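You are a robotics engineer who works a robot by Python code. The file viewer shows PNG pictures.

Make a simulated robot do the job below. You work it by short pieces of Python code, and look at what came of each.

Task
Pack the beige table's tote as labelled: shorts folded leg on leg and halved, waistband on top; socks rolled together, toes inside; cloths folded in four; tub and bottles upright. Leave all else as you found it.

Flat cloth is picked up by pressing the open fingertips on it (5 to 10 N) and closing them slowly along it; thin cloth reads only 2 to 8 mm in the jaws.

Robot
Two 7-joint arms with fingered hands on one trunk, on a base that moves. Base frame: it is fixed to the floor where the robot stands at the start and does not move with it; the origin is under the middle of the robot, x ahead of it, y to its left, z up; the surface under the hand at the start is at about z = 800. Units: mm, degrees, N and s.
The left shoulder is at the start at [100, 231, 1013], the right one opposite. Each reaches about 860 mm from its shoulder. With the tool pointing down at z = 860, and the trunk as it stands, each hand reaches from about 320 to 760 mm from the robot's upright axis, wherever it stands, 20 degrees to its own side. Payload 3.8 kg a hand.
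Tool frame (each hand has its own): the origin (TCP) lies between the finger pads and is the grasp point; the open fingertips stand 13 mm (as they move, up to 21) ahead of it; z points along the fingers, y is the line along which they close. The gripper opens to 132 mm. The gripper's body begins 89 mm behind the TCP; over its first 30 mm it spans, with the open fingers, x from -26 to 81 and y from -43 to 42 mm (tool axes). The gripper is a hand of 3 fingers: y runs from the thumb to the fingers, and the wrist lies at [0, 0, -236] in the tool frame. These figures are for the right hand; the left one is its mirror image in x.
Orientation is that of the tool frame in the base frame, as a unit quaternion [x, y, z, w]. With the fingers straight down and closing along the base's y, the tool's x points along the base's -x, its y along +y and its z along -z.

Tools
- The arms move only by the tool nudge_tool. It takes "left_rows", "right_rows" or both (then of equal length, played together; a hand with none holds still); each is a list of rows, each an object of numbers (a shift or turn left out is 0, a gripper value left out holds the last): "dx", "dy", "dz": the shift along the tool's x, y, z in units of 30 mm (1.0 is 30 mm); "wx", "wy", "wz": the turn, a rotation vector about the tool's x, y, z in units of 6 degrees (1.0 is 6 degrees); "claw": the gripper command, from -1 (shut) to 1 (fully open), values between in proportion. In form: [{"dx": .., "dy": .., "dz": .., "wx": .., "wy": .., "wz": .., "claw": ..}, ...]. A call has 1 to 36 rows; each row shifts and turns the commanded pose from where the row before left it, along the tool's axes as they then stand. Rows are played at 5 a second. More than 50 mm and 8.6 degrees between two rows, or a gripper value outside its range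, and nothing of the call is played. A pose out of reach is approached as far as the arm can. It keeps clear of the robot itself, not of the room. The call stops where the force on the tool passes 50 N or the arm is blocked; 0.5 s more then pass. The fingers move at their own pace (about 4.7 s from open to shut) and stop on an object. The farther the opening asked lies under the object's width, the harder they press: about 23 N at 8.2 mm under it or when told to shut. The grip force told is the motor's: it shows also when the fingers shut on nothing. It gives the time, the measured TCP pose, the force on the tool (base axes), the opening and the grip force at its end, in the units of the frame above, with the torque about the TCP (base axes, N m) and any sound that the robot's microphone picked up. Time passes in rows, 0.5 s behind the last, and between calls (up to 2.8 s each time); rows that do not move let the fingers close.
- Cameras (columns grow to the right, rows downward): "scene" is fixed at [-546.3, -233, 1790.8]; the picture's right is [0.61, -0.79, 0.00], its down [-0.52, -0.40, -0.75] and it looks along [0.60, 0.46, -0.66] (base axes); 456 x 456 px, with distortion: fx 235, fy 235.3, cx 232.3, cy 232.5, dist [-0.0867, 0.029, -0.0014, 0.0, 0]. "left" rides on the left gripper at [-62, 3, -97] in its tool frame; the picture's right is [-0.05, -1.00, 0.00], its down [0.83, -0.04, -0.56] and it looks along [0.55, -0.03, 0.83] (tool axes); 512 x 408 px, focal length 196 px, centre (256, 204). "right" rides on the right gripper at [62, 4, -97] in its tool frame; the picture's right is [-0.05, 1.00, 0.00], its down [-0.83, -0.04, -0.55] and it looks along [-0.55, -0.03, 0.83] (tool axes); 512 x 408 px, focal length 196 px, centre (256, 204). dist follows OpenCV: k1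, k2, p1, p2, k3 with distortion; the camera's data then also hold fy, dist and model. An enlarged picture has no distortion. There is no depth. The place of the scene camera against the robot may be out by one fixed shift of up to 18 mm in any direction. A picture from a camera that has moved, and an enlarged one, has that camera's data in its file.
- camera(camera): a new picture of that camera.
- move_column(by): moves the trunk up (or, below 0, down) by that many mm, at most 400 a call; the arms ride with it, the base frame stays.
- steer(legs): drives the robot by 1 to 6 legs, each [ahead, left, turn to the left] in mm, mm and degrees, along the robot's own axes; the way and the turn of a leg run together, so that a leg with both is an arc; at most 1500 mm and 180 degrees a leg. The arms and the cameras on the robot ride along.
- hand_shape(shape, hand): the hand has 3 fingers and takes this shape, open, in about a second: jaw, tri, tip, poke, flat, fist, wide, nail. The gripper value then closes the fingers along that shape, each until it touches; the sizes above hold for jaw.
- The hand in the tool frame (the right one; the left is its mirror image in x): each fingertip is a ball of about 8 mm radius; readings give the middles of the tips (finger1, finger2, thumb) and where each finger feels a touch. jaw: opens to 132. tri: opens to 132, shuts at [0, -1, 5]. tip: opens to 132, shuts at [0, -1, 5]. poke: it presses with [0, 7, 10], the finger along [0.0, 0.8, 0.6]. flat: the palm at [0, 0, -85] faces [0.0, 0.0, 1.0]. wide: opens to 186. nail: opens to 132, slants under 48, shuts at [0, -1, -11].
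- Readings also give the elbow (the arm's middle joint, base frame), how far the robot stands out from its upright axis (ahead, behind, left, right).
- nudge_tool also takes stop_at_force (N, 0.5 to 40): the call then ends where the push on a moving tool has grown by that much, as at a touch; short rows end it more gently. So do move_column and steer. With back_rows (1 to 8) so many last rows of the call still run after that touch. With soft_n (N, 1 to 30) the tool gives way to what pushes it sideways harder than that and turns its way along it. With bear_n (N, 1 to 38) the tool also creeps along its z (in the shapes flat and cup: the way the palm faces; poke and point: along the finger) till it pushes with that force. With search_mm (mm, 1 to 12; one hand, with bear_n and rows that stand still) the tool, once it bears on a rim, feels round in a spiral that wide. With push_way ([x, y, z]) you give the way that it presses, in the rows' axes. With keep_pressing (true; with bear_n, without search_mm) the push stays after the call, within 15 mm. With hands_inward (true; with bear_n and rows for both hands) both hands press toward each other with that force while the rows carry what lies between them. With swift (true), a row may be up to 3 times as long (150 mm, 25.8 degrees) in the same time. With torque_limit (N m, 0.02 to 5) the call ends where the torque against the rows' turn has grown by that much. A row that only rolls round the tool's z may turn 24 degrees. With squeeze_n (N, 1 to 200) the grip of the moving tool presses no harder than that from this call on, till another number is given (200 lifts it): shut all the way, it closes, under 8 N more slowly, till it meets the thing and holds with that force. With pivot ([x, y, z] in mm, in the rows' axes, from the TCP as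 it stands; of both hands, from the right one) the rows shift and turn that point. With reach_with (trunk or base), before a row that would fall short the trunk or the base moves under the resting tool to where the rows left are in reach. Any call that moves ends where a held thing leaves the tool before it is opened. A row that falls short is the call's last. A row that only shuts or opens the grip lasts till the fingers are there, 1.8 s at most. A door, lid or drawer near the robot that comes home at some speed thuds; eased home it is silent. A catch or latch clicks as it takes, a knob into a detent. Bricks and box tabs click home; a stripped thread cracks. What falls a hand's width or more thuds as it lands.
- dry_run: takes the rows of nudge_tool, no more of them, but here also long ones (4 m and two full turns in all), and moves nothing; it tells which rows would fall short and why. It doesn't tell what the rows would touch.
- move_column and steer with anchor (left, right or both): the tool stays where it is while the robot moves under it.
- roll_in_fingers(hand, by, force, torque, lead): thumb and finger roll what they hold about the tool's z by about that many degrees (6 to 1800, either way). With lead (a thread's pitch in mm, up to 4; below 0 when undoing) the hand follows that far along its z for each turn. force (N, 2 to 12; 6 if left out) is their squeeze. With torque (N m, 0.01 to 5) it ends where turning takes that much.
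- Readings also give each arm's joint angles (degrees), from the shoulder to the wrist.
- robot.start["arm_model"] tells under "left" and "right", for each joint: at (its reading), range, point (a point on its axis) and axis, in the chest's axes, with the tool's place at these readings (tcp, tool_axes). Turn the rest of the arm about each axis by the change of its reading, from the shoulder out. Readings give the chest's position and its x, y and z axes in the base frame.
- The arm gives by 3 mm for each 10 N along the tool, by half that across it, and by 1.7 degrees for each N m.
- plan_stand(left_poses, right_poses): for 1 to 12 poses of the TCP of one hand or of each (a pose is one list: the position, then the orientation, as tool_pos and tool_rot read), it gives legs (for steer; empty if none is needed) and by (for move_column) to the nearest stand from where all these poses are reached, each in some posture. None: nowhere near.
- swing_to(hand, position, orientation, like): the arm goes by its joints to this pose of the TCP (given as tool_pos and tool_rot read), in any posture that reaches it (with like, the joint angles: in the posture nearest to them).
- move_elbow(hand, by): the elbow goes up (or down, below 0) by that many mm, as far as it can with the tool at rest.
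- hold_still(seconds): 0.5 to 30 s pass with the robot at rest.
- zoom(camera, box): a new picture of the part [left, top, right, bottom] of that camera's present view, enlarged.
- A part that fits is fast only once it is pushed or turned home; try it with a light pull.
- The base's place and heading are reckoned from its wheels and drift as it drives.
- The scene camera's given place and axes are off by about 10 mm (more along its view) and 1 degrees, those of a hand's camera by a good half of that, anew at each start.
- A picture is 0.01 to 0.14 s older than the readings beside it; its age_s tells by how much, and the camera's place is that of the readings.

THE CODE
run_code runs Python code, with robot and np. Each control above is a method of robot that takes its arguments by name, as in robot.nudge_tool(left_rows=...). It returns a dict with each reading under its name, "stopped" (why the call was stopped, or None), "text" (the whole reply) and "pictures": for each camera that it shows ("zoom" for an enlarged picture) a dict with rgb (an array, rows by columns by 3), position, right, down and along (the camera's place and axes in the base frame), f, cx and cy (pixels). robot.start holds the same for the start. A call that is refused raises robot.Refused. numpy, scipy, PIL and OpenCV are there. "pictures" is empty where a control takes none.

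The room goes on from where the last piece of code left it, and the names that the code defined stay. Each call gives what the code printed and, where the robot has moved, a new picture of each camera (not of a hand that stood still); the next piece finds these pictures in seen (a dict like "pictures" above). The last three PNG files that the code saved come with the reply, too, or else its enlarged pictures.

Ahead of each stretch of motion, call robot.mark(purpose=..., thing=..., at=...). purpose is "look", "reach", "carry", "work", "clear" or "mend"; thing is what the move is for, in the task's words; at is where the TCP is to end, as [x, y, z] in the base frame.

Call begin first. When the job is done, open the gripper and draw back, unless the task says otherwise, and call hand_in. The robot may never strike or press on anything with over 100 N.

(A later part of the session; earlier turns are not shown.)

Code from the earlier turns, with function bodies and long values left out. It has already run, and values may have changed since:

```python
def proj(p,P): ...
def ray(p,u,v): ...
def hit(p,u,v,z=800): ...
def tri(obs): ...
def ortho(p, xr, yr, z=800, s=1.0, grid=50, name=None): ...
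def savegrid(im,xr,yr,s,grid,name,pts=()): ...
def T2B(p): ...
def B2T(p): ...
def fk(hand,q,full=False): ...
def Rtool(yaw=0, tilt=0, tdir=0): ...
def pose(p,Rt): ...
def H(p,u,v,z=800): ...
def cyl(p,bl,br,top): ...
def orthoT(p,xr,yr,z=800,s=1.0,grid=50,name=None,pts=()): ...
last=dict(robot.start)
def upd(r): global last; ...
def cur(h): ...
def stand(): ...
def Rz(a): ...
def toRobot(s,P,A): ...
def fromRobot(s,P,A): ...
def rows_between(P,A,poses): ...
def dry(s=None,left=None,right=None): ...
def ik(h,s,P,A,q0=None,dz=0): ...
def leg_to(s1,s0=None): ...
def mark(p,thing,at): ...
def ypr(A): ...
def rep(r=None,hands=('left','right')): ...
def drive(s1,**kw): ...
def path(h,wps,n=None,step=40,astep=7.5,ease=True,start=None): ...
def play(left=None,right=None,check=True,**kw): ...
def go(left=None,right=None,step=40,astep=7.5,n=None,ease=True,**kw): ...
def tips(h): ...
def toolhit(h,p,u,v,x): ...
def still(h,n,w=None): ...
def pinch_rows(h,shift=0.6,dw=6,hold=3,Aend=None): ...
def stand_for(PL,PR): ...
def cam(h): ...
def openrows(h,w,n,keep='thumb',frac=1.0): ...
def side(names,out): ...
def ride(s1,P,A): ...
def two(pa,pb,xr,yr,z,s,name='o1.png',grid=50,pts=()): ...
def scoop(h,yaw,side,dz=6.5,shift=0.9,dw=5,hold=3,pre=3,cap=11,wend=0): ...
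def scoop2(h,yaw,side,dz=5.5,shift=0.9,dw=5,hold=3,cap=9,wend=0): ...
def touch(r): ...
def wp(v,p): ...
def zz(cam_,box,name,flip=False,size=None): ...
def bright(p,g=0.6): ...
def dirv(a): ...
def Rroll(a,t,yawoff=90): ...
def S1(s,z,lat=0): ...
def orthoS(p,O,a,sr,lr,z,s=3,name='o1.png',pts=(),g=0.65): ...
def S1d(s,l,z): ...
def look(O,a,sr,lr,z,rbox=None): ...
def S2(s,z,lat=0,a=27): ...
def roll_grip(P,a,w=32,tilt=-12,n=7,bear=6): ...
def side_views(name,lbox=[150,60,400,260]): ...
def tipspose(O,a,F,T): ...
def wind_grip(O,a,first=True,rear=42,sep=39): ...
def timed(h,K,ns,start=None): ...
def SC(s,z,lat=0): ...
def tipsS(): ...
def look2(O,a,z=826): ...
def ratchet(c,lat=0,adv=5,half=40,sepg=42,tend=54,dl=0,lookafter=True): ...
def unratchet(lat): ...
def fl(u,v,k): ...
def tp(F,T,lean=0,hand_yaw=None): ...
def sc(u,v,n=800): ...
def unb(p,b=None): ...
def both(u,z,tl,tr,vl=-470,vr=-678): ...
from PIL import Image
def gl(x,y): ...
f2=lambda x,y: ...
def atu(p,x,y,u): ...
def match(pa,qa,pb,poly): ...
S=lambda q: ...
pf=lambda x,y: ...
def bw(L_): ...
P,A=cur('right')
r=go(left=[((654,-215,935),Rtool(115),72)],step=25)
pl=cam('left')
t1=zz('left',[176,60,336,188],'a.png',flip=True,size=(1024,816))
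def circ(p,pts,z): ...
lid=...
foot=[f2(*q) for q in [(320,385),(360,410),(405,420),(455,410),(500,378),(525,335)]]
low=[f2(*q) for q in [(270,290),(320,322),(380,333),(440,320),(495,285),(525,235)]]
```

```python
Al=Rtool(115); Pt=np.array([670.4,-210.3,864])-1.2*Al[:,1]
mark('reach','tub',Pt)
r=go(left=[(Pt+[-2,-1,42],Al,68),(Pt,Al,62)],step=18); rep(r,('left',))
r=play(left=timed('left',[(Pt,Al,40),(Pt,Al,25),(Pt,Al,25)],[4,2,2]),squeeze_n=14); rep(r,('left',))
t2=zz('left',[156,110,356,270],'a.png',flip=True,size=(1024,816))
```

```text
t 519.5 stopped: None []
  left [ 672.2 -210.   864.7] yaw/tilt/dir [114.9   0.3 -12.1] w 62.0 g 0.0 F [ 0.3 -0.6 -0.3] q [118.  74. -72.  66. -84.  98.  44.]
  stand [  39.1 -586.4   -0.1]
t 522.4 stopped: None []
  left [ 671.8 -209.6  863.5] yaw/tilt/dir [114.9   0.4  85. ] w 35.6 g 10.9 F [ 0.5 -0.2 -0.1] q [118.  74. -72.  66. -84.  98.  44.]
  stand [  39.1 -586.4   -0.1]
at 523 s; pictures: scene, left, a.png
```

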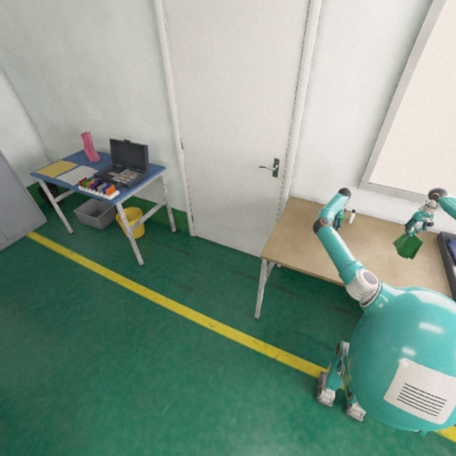

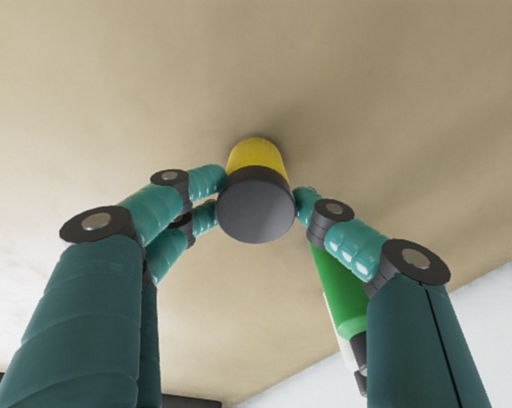

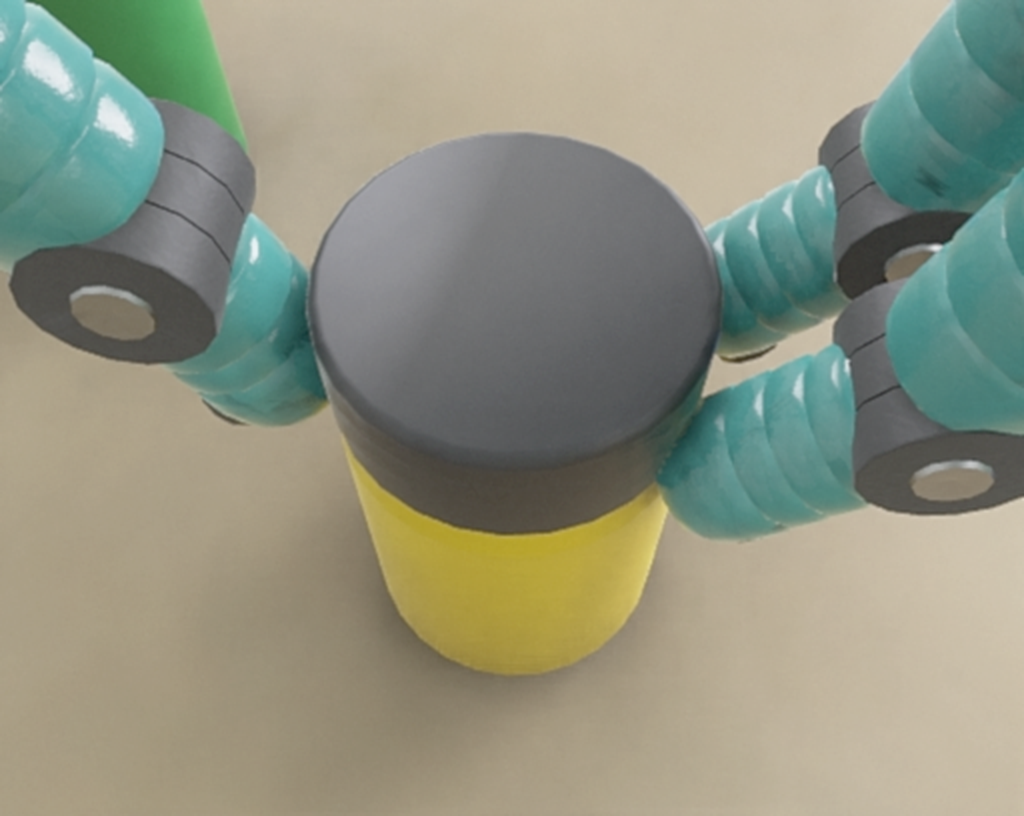

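```python
Ptub0,Atub0=cur('left'); tub_ref=t2
mark('carry','green cloth and tub',(365,-1145,1045))
r=go(left=[(Ptub0+[-2,-2,50],Al,25),((635,-340,955),Rtool(105),25),((580,-548,960),Rtool(92),25)],
     right=[((490,-668,1042),Rtool(50),0),((384,-790,1045),Rtool(89.6),0)],step=28,astep=7); rep(r)
r=drive((22,-950,0)); rep(r)
pl=cam('left'); pr=cam('right')
orthoT(pr,(280,620),(-1300,-980),z=835,s=2.5,grid=20,name='a.png')
Image.fromarray(pl['rgb'][::-1,::-1]).resize((1024,816)).save('b.png')
```

```text
t 528.2 stopped: None []
  left [ 581.  -547.4  961.2] yaw/tilt/dir [  92.2    0.5 -126. ] w 35.4 g 11.7 F [ 0.6  0.  -0.7] q [138.  47. -73.  80. -72. 103.  69.]
  right [ 384.1 -789.7 1044.4] yaw/tilt/dir [ 89.7   0.3 -24.7] w 6.8 g 23.7 F [-0.3  0.  -0.5] q [ 144.   83.  -58.  120.  134. -113.  -98.]
  stand [  39.1 -586.4   -0.1]
t 532.5 stopped: None []
  left [ 564.8 -906.7  961.2] yaw/tilt/dir [  92.     0.5 -140.2] w 35.4 g 11.3 F [ 0.6 -0.5 -0.8] q [138.  47. -73.  80. -72. 103.  69.]
  right [  367.5 -1148.5  1044.7] yaw/tilt/dir [ 89.5   0.3 -51.4] w 6.8 g 22.9 F [-0.3 -0.1 -0.6] q [ 144.   83.  -58.  120.  134. -113.  -98.]
  stand [  28.3 -946.6   -0.1]
at 534 s; pictures: scene, right, left, a.png, b.png
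```

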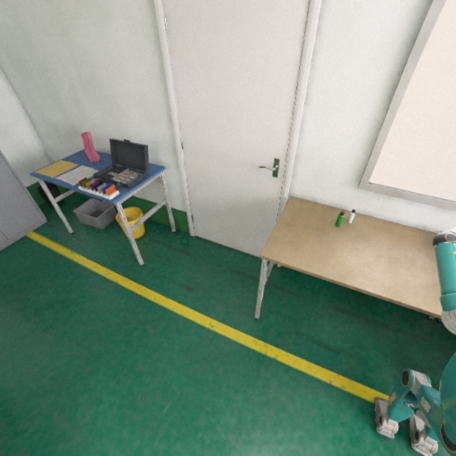

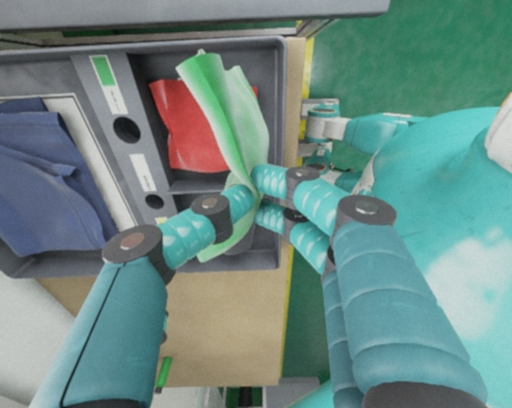

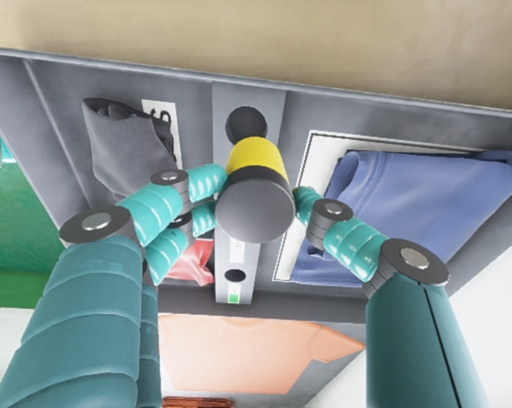

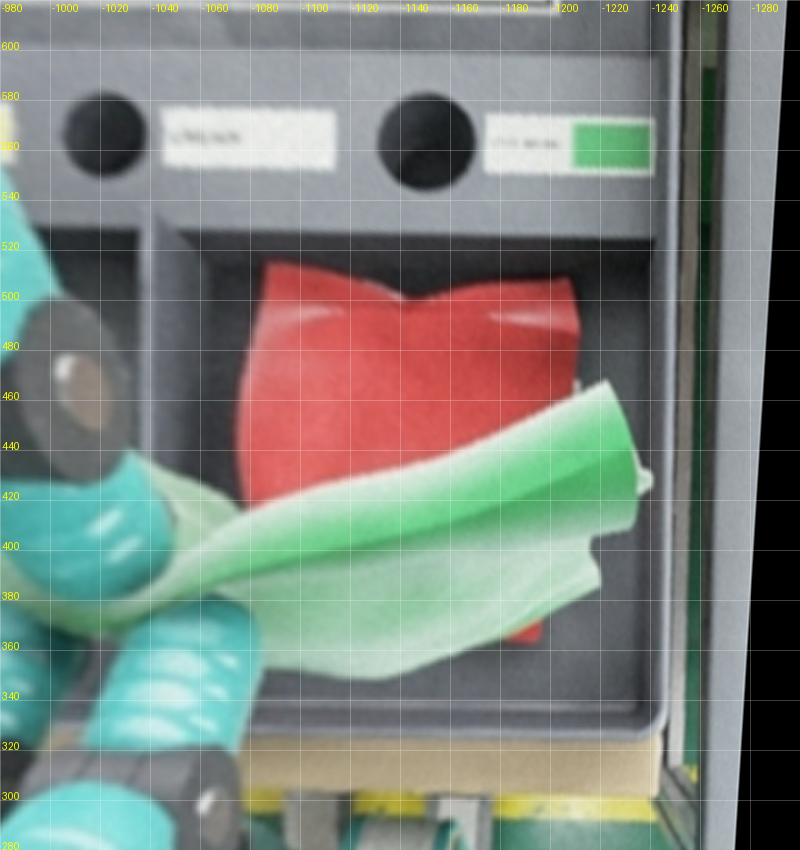

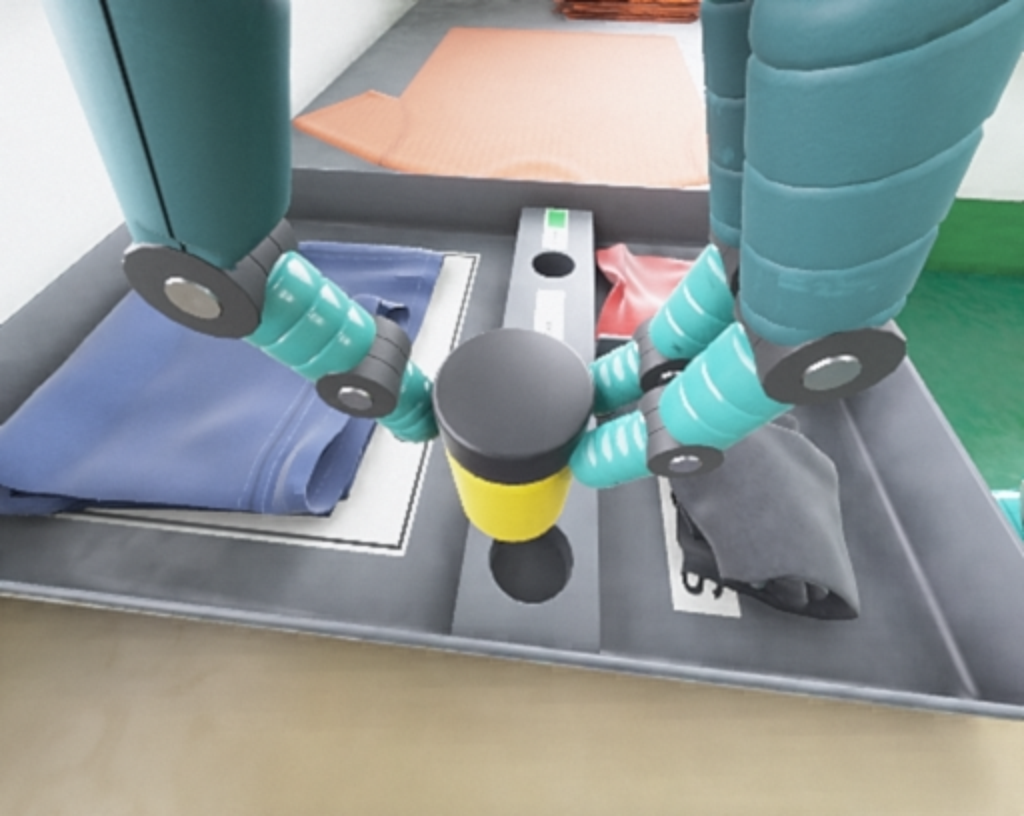

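```python
mark('carry','green cloth',(480,-1143,846))
r=go(right=[((354,-1143,990),Rtool(89),0),((356,-1143,958),Rtool(89),0),((388,-1143,934),Rtool(89,7,180),0),((428,-1143,904),Rtool(89,15,180),0)],step=16)
rep(r,('right',))
pl=cam('left'); pr=cam('right')
zb=zz('right',[120,10,440,300],'b.png',flip=True,size=(1000,800))
za=zz('left',[140,225,240,305],'a.png',flip=True,size=(800,640))
side(['a.png','b.png'],'c.png')
```

```text
t 537.0 stopped: None []
  right [  427.3 -1143.2   903.8] yaw/tilt/dir [ 89.   15.  178.9] w 6.8 g 23.2 F [-0.4 -0.2 -0.6] q [ 123.   78.  -67.  115.  122. -103. -109.]
  stand [  28.4 -946.7   -0.1]
at 537 s; pictures: scene, right, c.png
```

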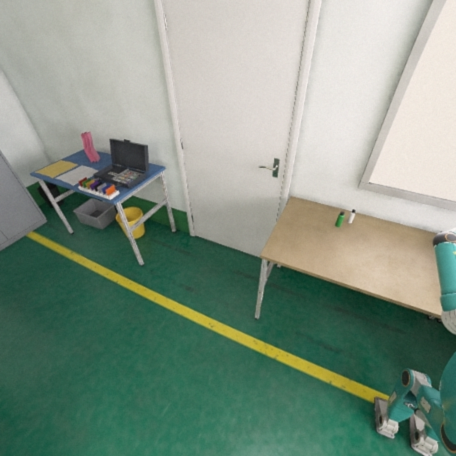

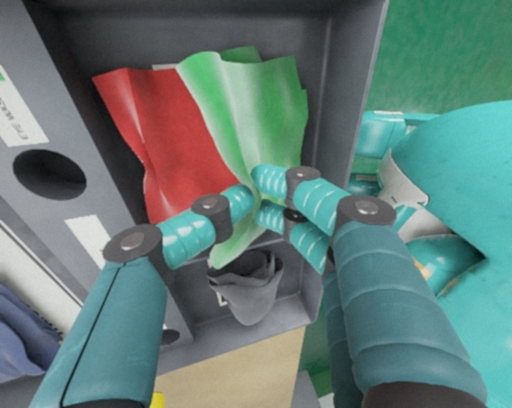

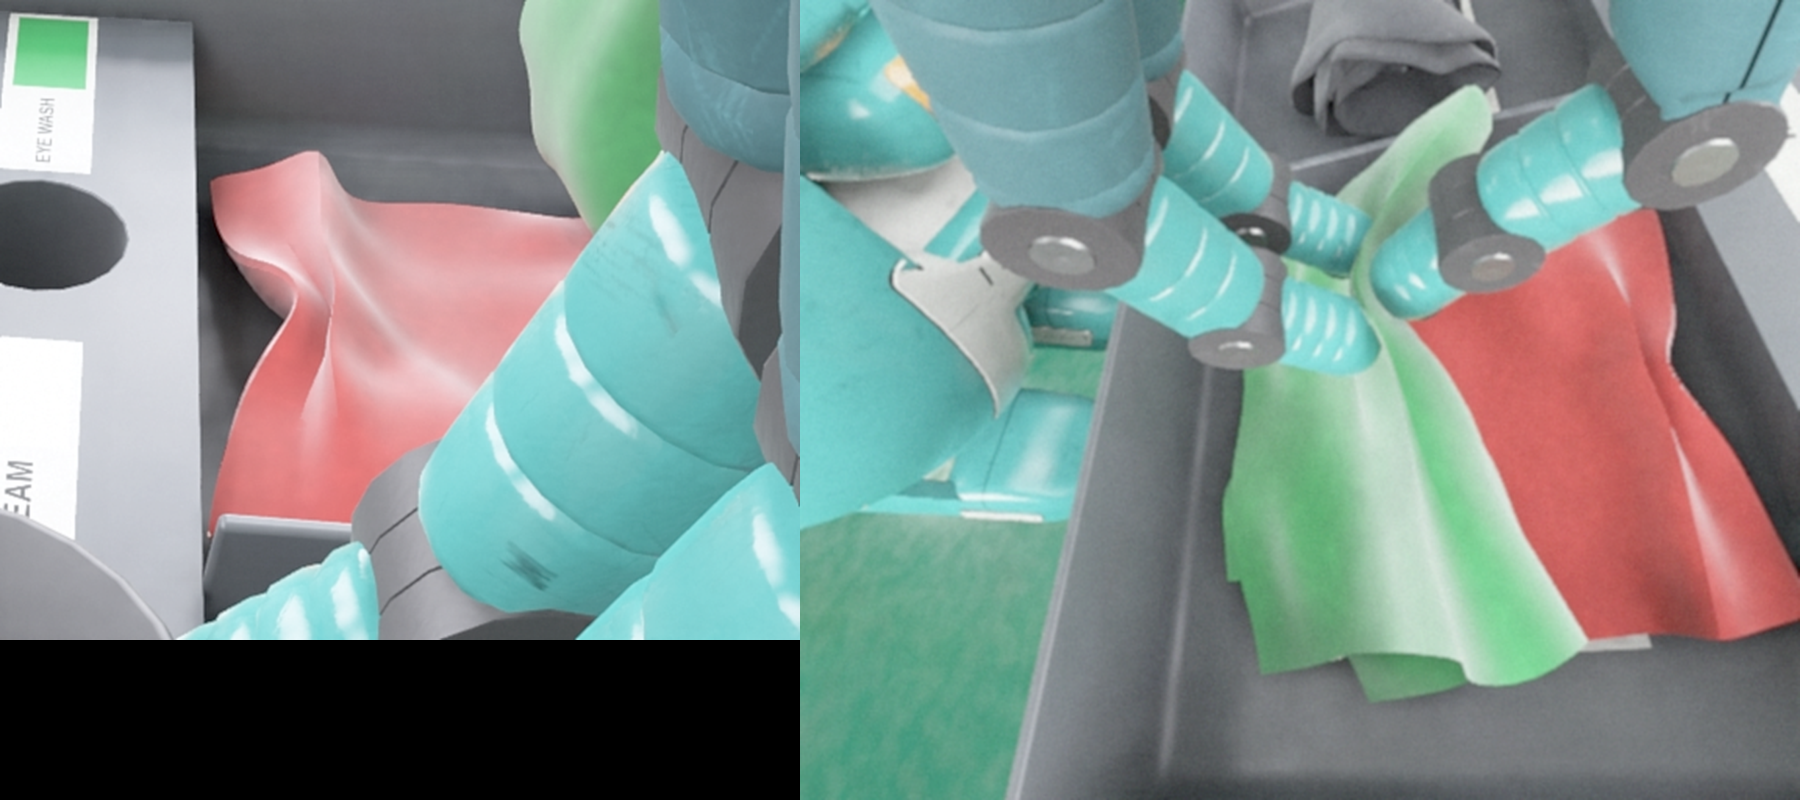

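```python
gz=zz('right',[170,20,330,148],'b.png',flip=True,size=(1024,816))
for q in [(294,56),(306,89),(253,46),(215,51),(176,68)]:
    print(q,[H(pr,*q,z)[:2].round() for z in (810,820,840,870)])
print(B2T(pr['position']))
```

```text
(294, 56) [array([  364., -1214.]), array([  368., -1213.]), array([  377., -1212.]), array([  391., -1211.])]
(306, 89) [array([  351., -1189.]), array([  356., -1190.]), array([  366., -1191.]), array([  382., -1194.])]
(253, 46) [array([  399., -1222.]), array([  401., -1221.]), array([  407., -1219.]), array([  414., -1217.])]
(215, 51) [array([  429., -1220.]), array([  430., -1219.]), array([  432., -1218.]), array([  435., -1215.])]
(176, 68) [array([  460., -1212.]), array([  459., -1211.]), array([  458., -1211.]), array([  456., -1210.])]
[  448.4 -1205.    999.5]
at 537 s; pictures: b.png
```

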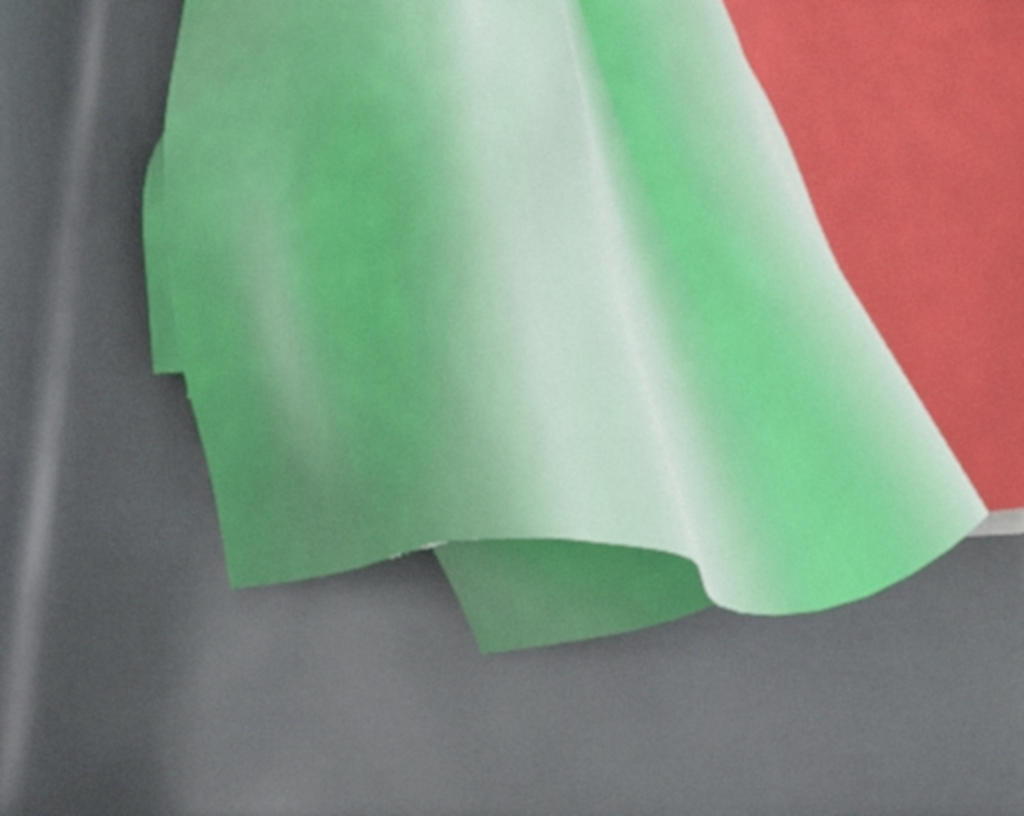

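```python
for u0,t0 in [(300,8),(290,8),(290,15),(280,12)]:
    L_=[(np.array([385,-1143,975.]),Rtool(89,4,180)),(np.array([345,-1143,1020.]),Rtool(89,5,0)),(np.array([u0,-1143,1015.]),Rtool(89,t0,0)),(np.array([u0,-1143,975.]),Rtool(89,t0-3,0)),(np.array([350,-1143,945.]),Rtool(89,3,180)),(np.array([420,-1143,910.]),Rtool(89,14,180))]
    print(u0,t0,dry(None,right=L_)[:230]); print(ik('right',stand(),*L_[2])[0].round(),ik('right',stand(),*L_[3])[0].round())
```

```text
300 8 every row is in reach
right fingertips at the last pose, as now bent (base frame): [[647.0, -1041.0, 909.0], [644.0, -1017.0, 908.0], [660.0, -1026.0, 908.0]]
[ 149.   88.  -52.  138.  140. -105.  -85.] [ 140.   88.  -50.  143.  137. -101.  -84.]
290 8 every row is in reach
right fingertips at the last pose, as now bent (base frame): [[647.0, -1041.0, 909.0], [644.0, -1017.0, 908.0], [660.0, -1026.0, 908.0]]
[ 150.   88.  -52.  139.  142. -104.  -83.] [ 119.   72.  -20.  143.  140. -114.  -67.]
290 15 right hand would fall short: row 4 (row 4: joint 4, 6 at its end (1 is at the shoulder); short by 25.0 mm and 2.0 degrees; another posture of the arm reaches the last pose; with reach_with the robot looks for a place from which th
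[ 153.   88.  -50.  143.  140. -103.  -81.] [ 124.   73.  -22.  143.  138. -114.  -68.]
280 12 right hand would fall short: row 4 (row 4: joint 4, 6 at its end (1 is at the shoulder); short by 18.0 mm and 1.0 degrees; another posture of the arm reaches the last pose; with reach_with the robot looks for a place from which th
[ 153.   88.  -50.  142.  143. -103.  -81.] [ 123.   72.  -21.  143.  141. -114.  -65.]
at 537 s; pictures: scene
```

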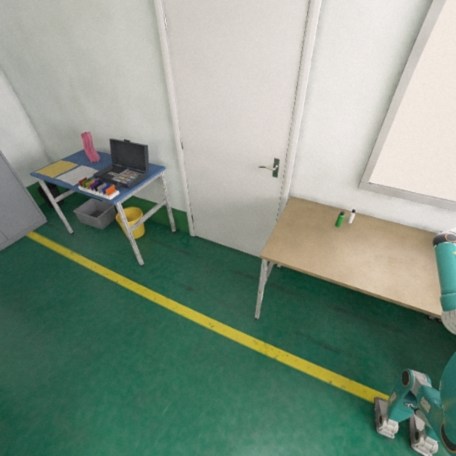

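```python
mark('mend','green cloth',(293,-1143,980))
r=go(right=[((388,-1143,965),Rtool(89,5,180),0),((345,-1143,1020),Rtool(89,3,0),0),((296,-1143,1016),Rtool(89,3,0),0),((292,-1143,980),Rtool(89),0)],step=20)
rep(r,('right',))
pr=cam('right')
gz=zz('right',[140,20,380,300],'b.png',flip=True,size=(1024,816))
```

```text
t 540.2 stopped: None []
  right [  292.8 -1142.8   979.5] yaw/tilt/dir [  88.9    0.3 -115.1] w 6.8 g 23.4 F [-0.5  0.  -0.7] q [ 143.   89.  -57.  141.  140. -100.  -87.]
  stand [  28.4 -946.7   -0.1]
at 541 s; pictures: scene, right, b.png
```

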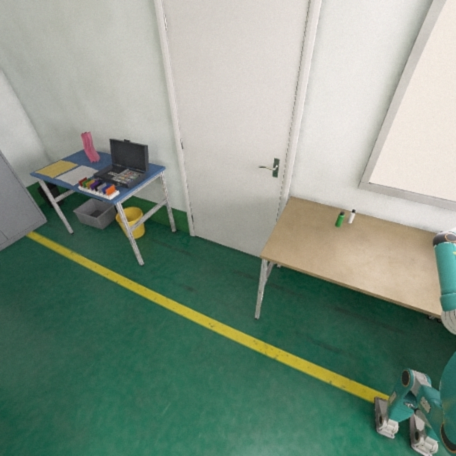

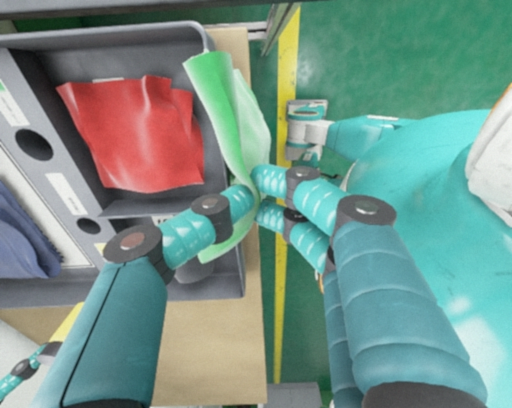

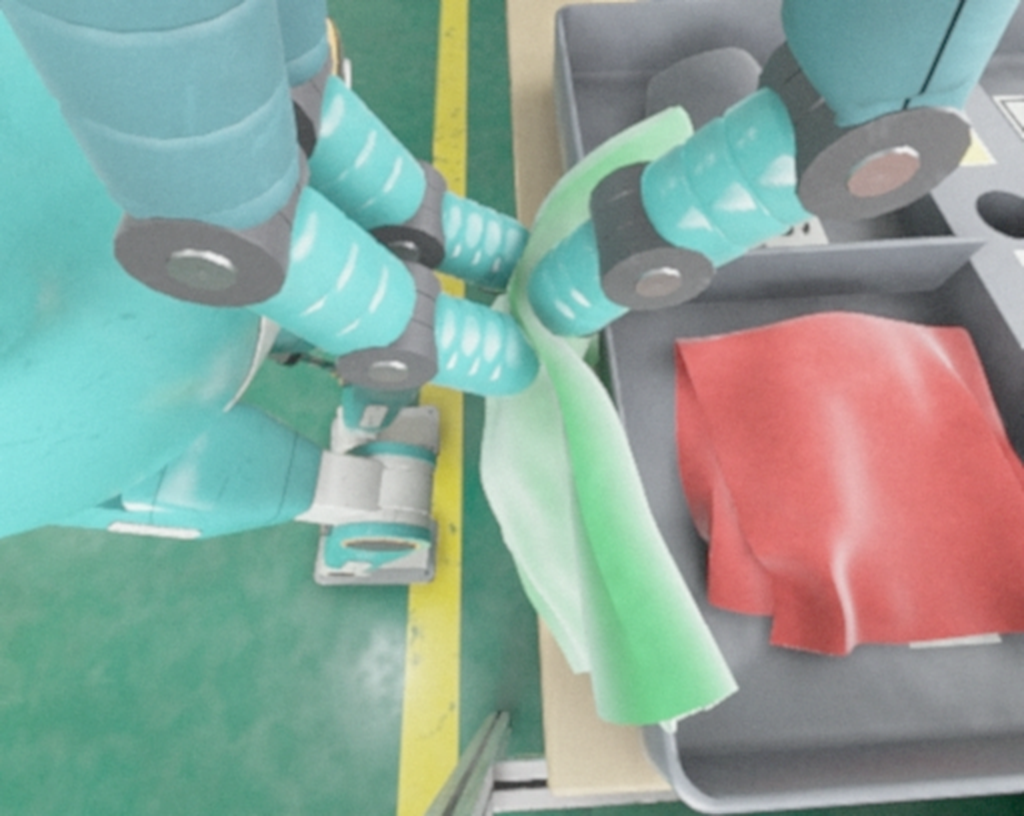

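```python
gz=zz('right',[40,60,240,220],'b.png',flip=True,size=(1024,816))
orthoT(gz,(330,550),(-1250,-1030),z=815,s=3.5,grid=20,name='d.png')
```

```text
at 541 s; pictures: b.png, d.png
```

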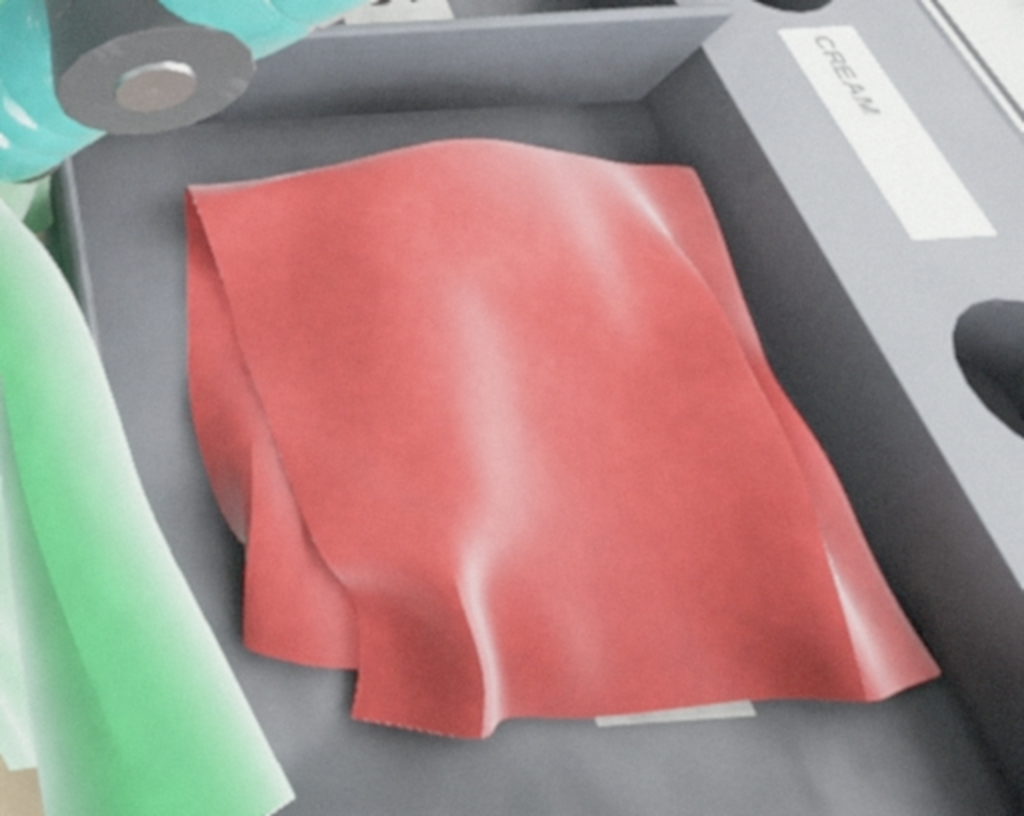

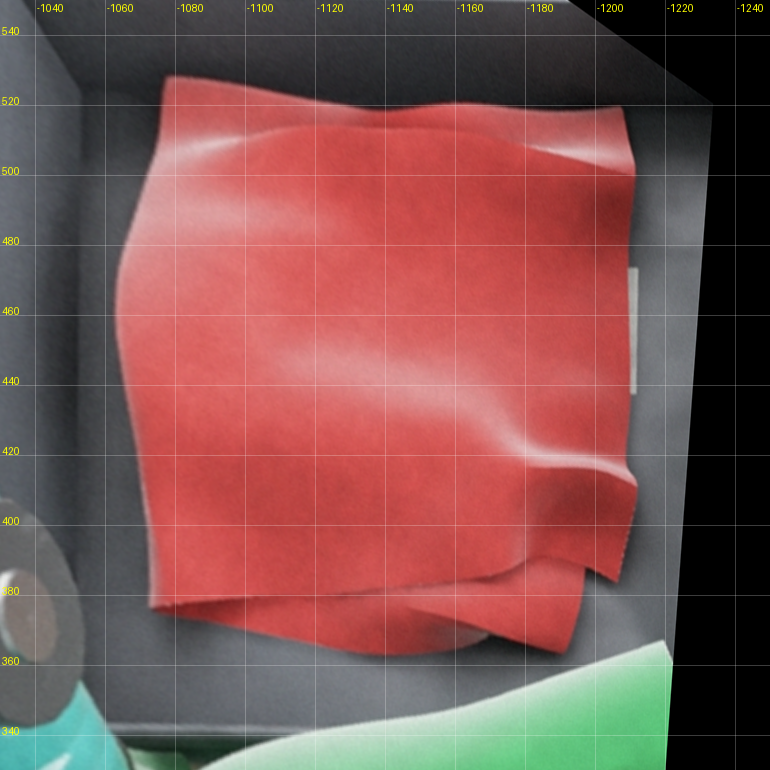

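```python
t3=zz('left',[196,90,306,178],'a.png',flip=True,size=(1024,816))
t4=zz('left',[156,110,356,270],'b.png',flip=True,size=(1024,816))
```

```text
at 541 s; pictures: a.png, b.png
```

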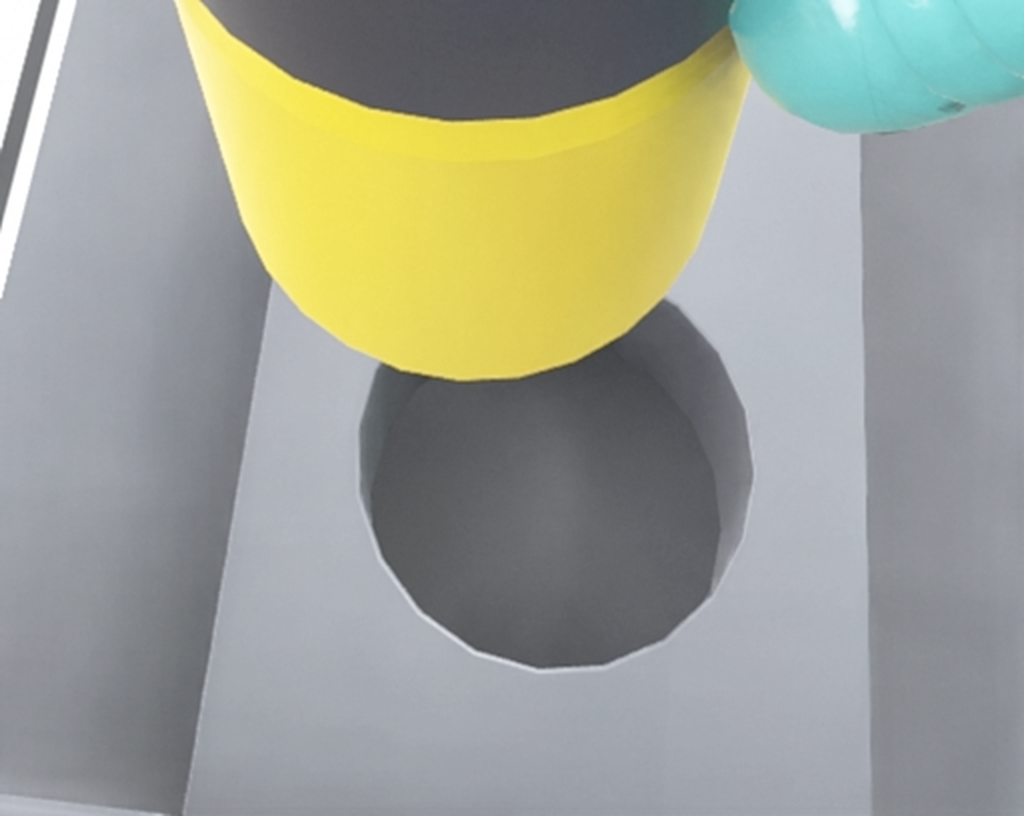

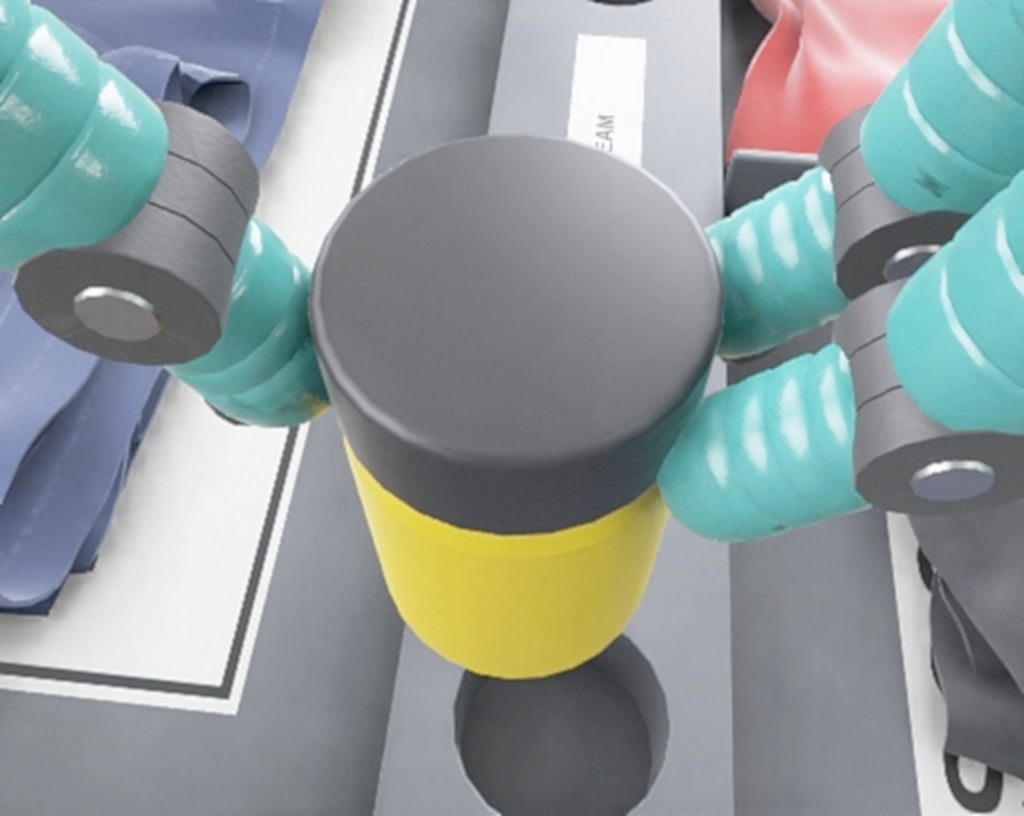

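```python
hole=[f2(*q) for q in [(380,366),(360,428),(360,492),(380,556),(418,611),(475,652),(540,671),(606,666),(666,640),(712,596),(742,537),(754,470),(745,410),(718,354),(676,308)]]
foot=[f2(*q) for q in [(270,272),(302,313),(349,347),(402,371),(462,381),(522,378),(580,361),(627,335),(666,298),(695,255)]]
P,A=cur('left'); print(P)
for z in (832,835,838): print('hole',z,circ(t3,hole,z))
zf=P[2]-(863.5-804); print('foot',zf,circ(t3,foot,zf))
botm=[f2(*q) for q in [(372,500),(378,445),(405,398),(610,346),(655,373),(692,420),(714,470),(720,528),(712,590)]]
for z in (807,810,815): print('floor',z,circ(t3,botm,z))
```

```text
[ 565.1 -906.6  960.7]
hole 832 (array([ 552.5, -897.1]), np.float64(47.1), np.float64(0.08))
hole 835 (array([ 552.6, -896.4]), np.float64(46.5), np.float64(0.08))
hole 838 (array([ 552.7, -895.7]), np.float64(45.8), np.float64(0.07))
foot 901.2 (array([ 563.6, -908.2]), np.float64(44.6), np.float64(0.05))
floor 807 (array([ 552.6, -896.1]), np.float64(46.0), np.float64(0.22))
floor 810 (array([ 552.7, -895.5]), np.float64(45.5), np.float64(0.22))
floor 815 (array([ 552.8, -894.4]), np.float64(44.5), np.float64(0.22))
at 541 s; pictures: none, as the robot has not moved
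```

```python
mark('carry','tub',(554,-895,867))
A=Rtool(92); Pt=P+[-11.0,11.8,0]
r=go(left=[(np.r_[Pt[:2],930],A,25),(np.r_[Pt[:2],903],A,25)],step=14); rep(r,('left',))
t3=zz('left',[196,100,316,196],'a.png',flip=True,size=(1024,816))
```

```text
t 542.5 stopped: None []
  left [ 554.4 -895.   903.9] yaw/tilt/dir [ 92.    0.3 -23.6] w 34.4 g 11.9 F [ 0.4 -0.2 -0.6] q [132.  50. -74.  90. -76.  98.  73.]
  stand [  28.4 -946.7   -0.1]
at 543 s; pictures: scene, left, a.png
```

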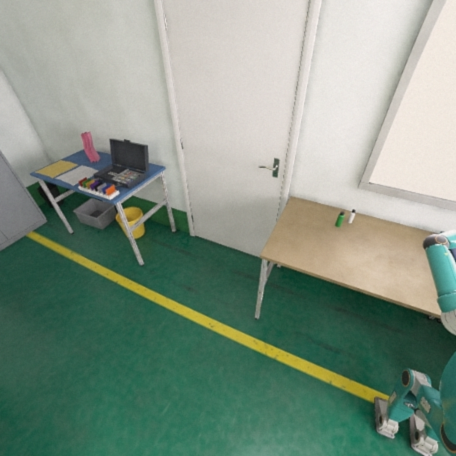

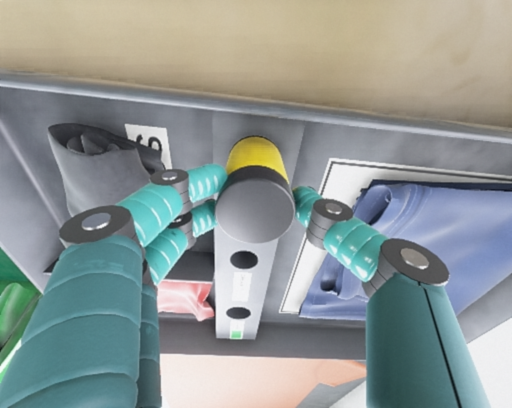

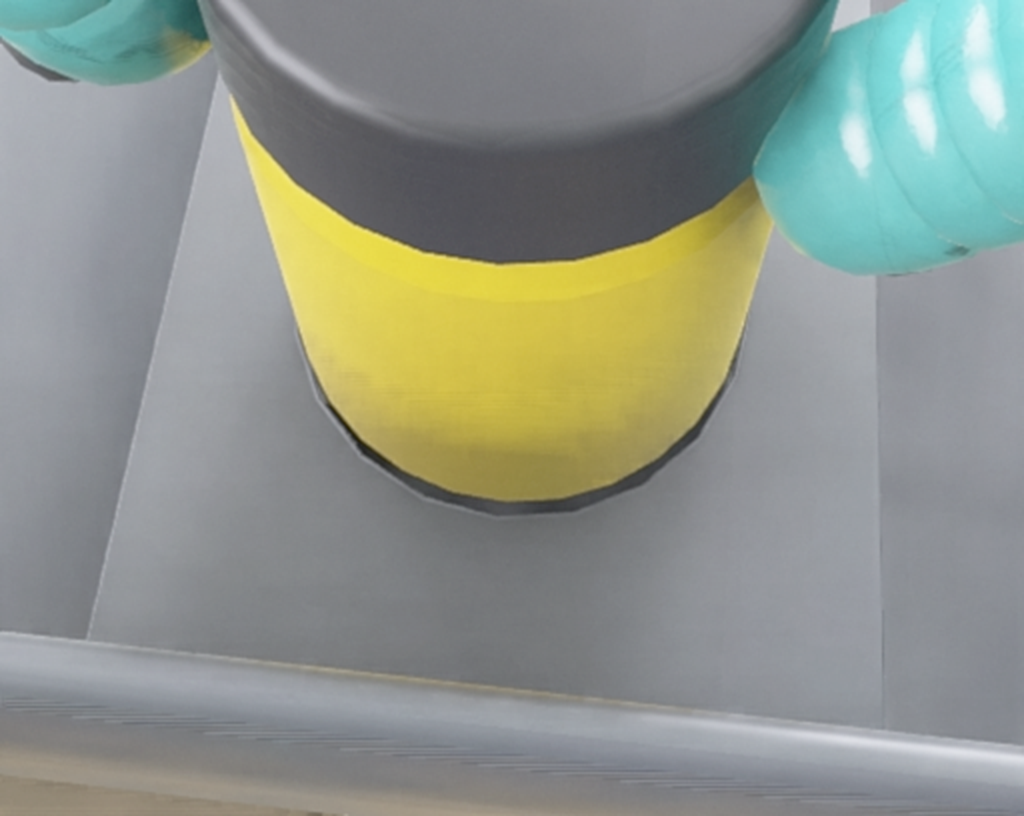

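```python
hole2=[f2(*q) for q in [(298,330),(318,398),(360,453),(422,496),(497,515),(574,511),(644,485),(700,437),(736,375)]]
foot2=[f2(*q) for q in [(312,365),(332,404),(366,444),(411,476),(464,494),(521,501),(578,494),(630,473),(673,445),(708,408),(732,362)]]
P,A=cur('left')
for z in (832,835,838,841): print('hole',z,circ(t3,hole2,z))
zf=P[2]-59.5; print('foot',zf,circ(t3,foot2,zf))
```

```text
hole 832 (array([ 553.5, -900.2]), np.float64(48.5), np.float64(0.08))
hole 835 (array([ 553.5, -899. ]), np.float64(47.6), np.float64(0.08))
hole 838 (array([ 553.4, -897.8]), np.float64(46.7), np.float64(0.08))
hole 841 (array([ 553.3, -896.6]), np.float64(45.9), np.float64(0.07))
foot 844.4 (array([ 553.4, -896.6]), np.float64(44.7), np.float64(0.08))
at 543 s; pictures: none, as the robot has not moved
```

```python
P,A=cur('left'); P1=P+[0,-0.8,0]
rows=[(np.r_[P1[:2],z],A,25) for z in np.arange(900,863,-4.0)]
r=play(left=rows,stop_at_force=5,soft_n=2); rep(r,('left',)); print(r['text'][:400])
t3=zz('left',[156,100,356,260],'a.png',flip=True,size=(1024,816))
```

```text
t 545.3 stopped: stopped in row 10 (left hand): the force on the tool changed by as much as was asked; the commanded pose now lies on the row's line, as far along as the tool got []
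  left [ 554.3 -896.4  867. ] yaw/tilt/dir [ 92.    0.3 -23.6] w 34.8 g 13.3 F [ 0.8 -0.2  0.3] q [128.  50. -75.  92. -78.  94.  74.]
  stand [  28.4 -946.7   -0.1]
t: 545.3
left_tool_pos: [732.5, -757.8, 867.0]
left_tool_rot: [0.79, -0.614, 0.002, -0.001]
left_ft_force: [0.8, -0.2, 0.3]
left_wrist_torque: [0.02, 0.1, 0.0]
left_gripper_width: 34.8
left_gripper_force: 13.3
left_shape: jaw
left_fingertips: [[-11.8, 25.0, 4.8], [12.5, 26.7, 5.1], [-0.1, -25.3, 3.1]]
left_touch: [[-8.9, 19.7, 4.6], [9.3, 22.2, 4.9], [0.3, -17.5, 4.2]]
left_joint angles: [128.5, 5
at 545 s; pictures: scene, left, a.png
```

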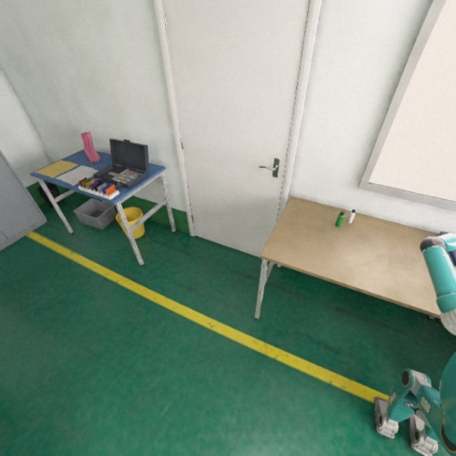

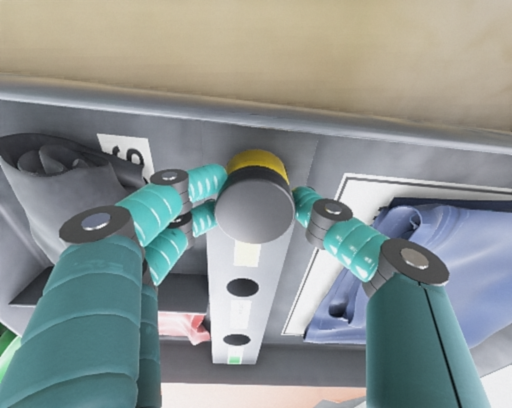

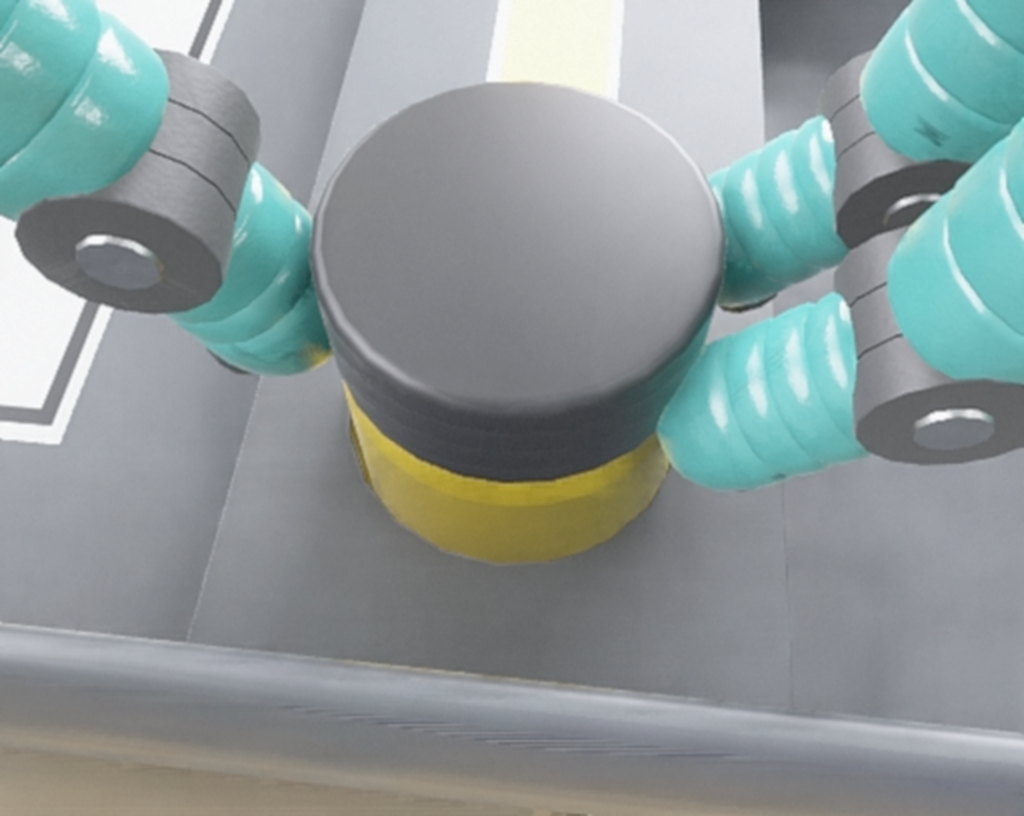

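```python
print(dry(None,left=[(np.array([500,-1000,960.]),Rtool(45)),(np.array([396,-1139,900.]),Rtool(0)),(np.array([396,-1139,820.]),Rtool(0))])[:200])
print(dry(None,right=[(np.array([293,-1170,1035.]),Rtool(89)),(np.array([310,-1325,1040.]),Rtool(89))])[:200])
mark('clear','tub',(540,-930,950))
P,A=cur('left')
r=play(left=timed('left',[(P,A,56),(P+[0,0,20],A,58)],[4,2]),squeeze_n=200); 
mark('mend','red cloth',(400,-1120,930))
r=go(left=[((545,-915,945),Rtool(85),56),((470,-1030,960),Rtool(42),42),((402,-1115,935),Rtool(0),28)],
     right=[((293,-1175,1030),Rtool(89),0),((310,-1325,1040),Rtool(89),0)],step=26,astep=7); rep(r)
pl=cam('left'); pr=cam('right')
Image.fromarray(pr['rgb'][::-1,::-1]).resize((1024,816)).save('b.png')
```

```text
every row is in reach
left fingertips at the last pose, as now bent (base frame): [[637.0, -1001.0, 815.0], [613.0, -1005.0, 815.0], [636.0, -1053.0, 816.0]]
right hand would fall short: row 2 (row 2: joint 1, 6 at its end (1 is at the shoulder); short by 88.0 mm and 0.0 degrees; another posture of the arm reaches the last pose; with reach_with the robot l
DRY: right hand would fall short: row 10, 11, 12, 13, 14, 15, 16 (row 10: joint 1, 6 at its end (1 is at the shoulder); short by 13.0 mm and 0.0 degrees; another posture of the arm reaches the last pose; with reach_with the robot looks for a place from which the rows are in reach)
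left fingertips at the last pose, as now bent (base frame): [[635.0, -965.0, 930.0], [611.0, -970.0, 930.0], [639.0, -1041.0, 931.0]]
right fingertips at the last pose, as now bent (base frame): [[579.0, -1242.0, 1036.0], [575.0, -1218.0, 1036.0], [591.0, -1227.0, 1039.0]]
Traceback (most recent call last):
  File "code179", line 8, in <module>
    r=go(left=[((545,-915,945),Rtool(85),56),((470,-1030,960),Rtool(42),42),((402,-1115,935),Rtool(0),28)],
  File "code13", line 43, in go
    if n<=36: return play(**Pp,**kw)
                     ~~~~^^^^^^^^^^^
  File "code13", line 32, in play
    if 'every row is in reach' not in t: print('DRY:',t); raise RuntimeError('not in reach')
                                                          ^^^^^^^^^^^^^^^^^^^^^^^^^^^^^^^^^^
RuntimeError: not in reach
at 548 s; pictures: scene, left
```

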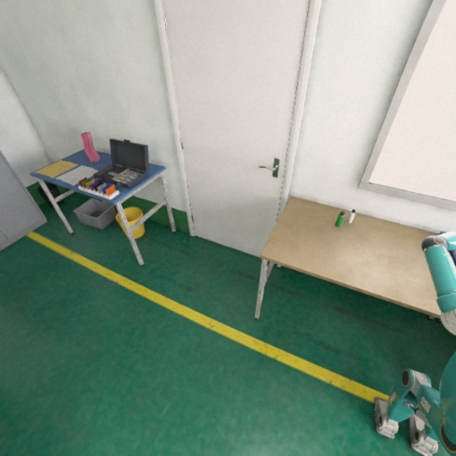

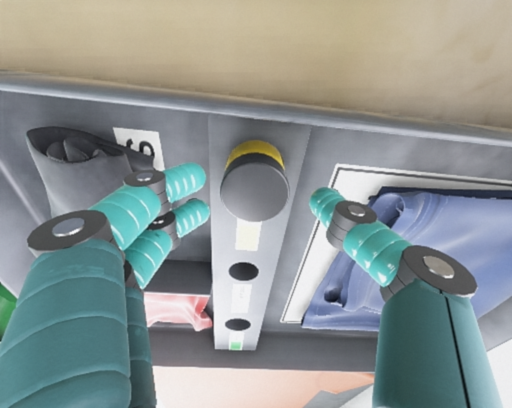

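```python
pl2=cam('left')
side_=np.hstack([pl['rgb'][::-1,::-1],pl2['rgb'][::-1,::-1]]); Image.fromarray(side_).resize((2048,816)).crop((0,0,2048,300)).save('a.png')
for P_,A_ in [((330,-1300,1000),Rtool(89)),((330,-1310,1030),Rtool(89,15,-30)),((350,-1320,1030),Rtool(80,20,-20)),((300,-1330,1030),Rtool(70,22,-45)),((400,-1340,1040),Rtool(80,22,-20))]:
    print(P_,dry(None,right=[(np.array([296,-1165,1020.]),Rtool(89,5,-20)),(np.array(P_,float),A_)])[:120],ik('right',stand(),np.array(P_,float),A_)[0].round())
print(last['right_elbow'] if 'right_elbow' in last else '')
```

```text
(330, -1300, 1000) every row is in reach
right fingertips at the last pose, as now bent (base frame): [[593.0, -1213.0, 996.0], [590.0, -11 [ 130.  118.  -54.  128.  131. -114. -128.]
(330, -1310, 1030) right hand would fall short: row 2 (row 2: joint 1, 6 at its end (1 is at the shoulder); short by 57.0 mm and 3.0 degree [ 120.  121.  -34.  131.  127. -114. -129.]
(350, -1320, 1030) every row is in reach
right fingertips at the last pose, as now bent (base frame): [[617.0, -1228.0, 1024.0], [617.0, -1 [ 145.  121.  -58.  133.  119. -114. -121.]
(300, -1330, 1030) right hand would fall short: row 2 (row 2: joint 1, 6 at its end (1 is at the shoulder); short by 89.0 mm and 14.0 degre [ 116.  130.  -28.  137.  126. -114. -114.]
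(400, -1340, 1040) every row is in reach
right fingertips at the last pose, as now bent (base frame): [[670.0, -1236.0, 1034.0], [670.0, -1 [ 141.  117.  -60.  125.  110. -111. -128.]
[580.0, -1338.0, 1140.0]
at 548 s; pictures: scene
```

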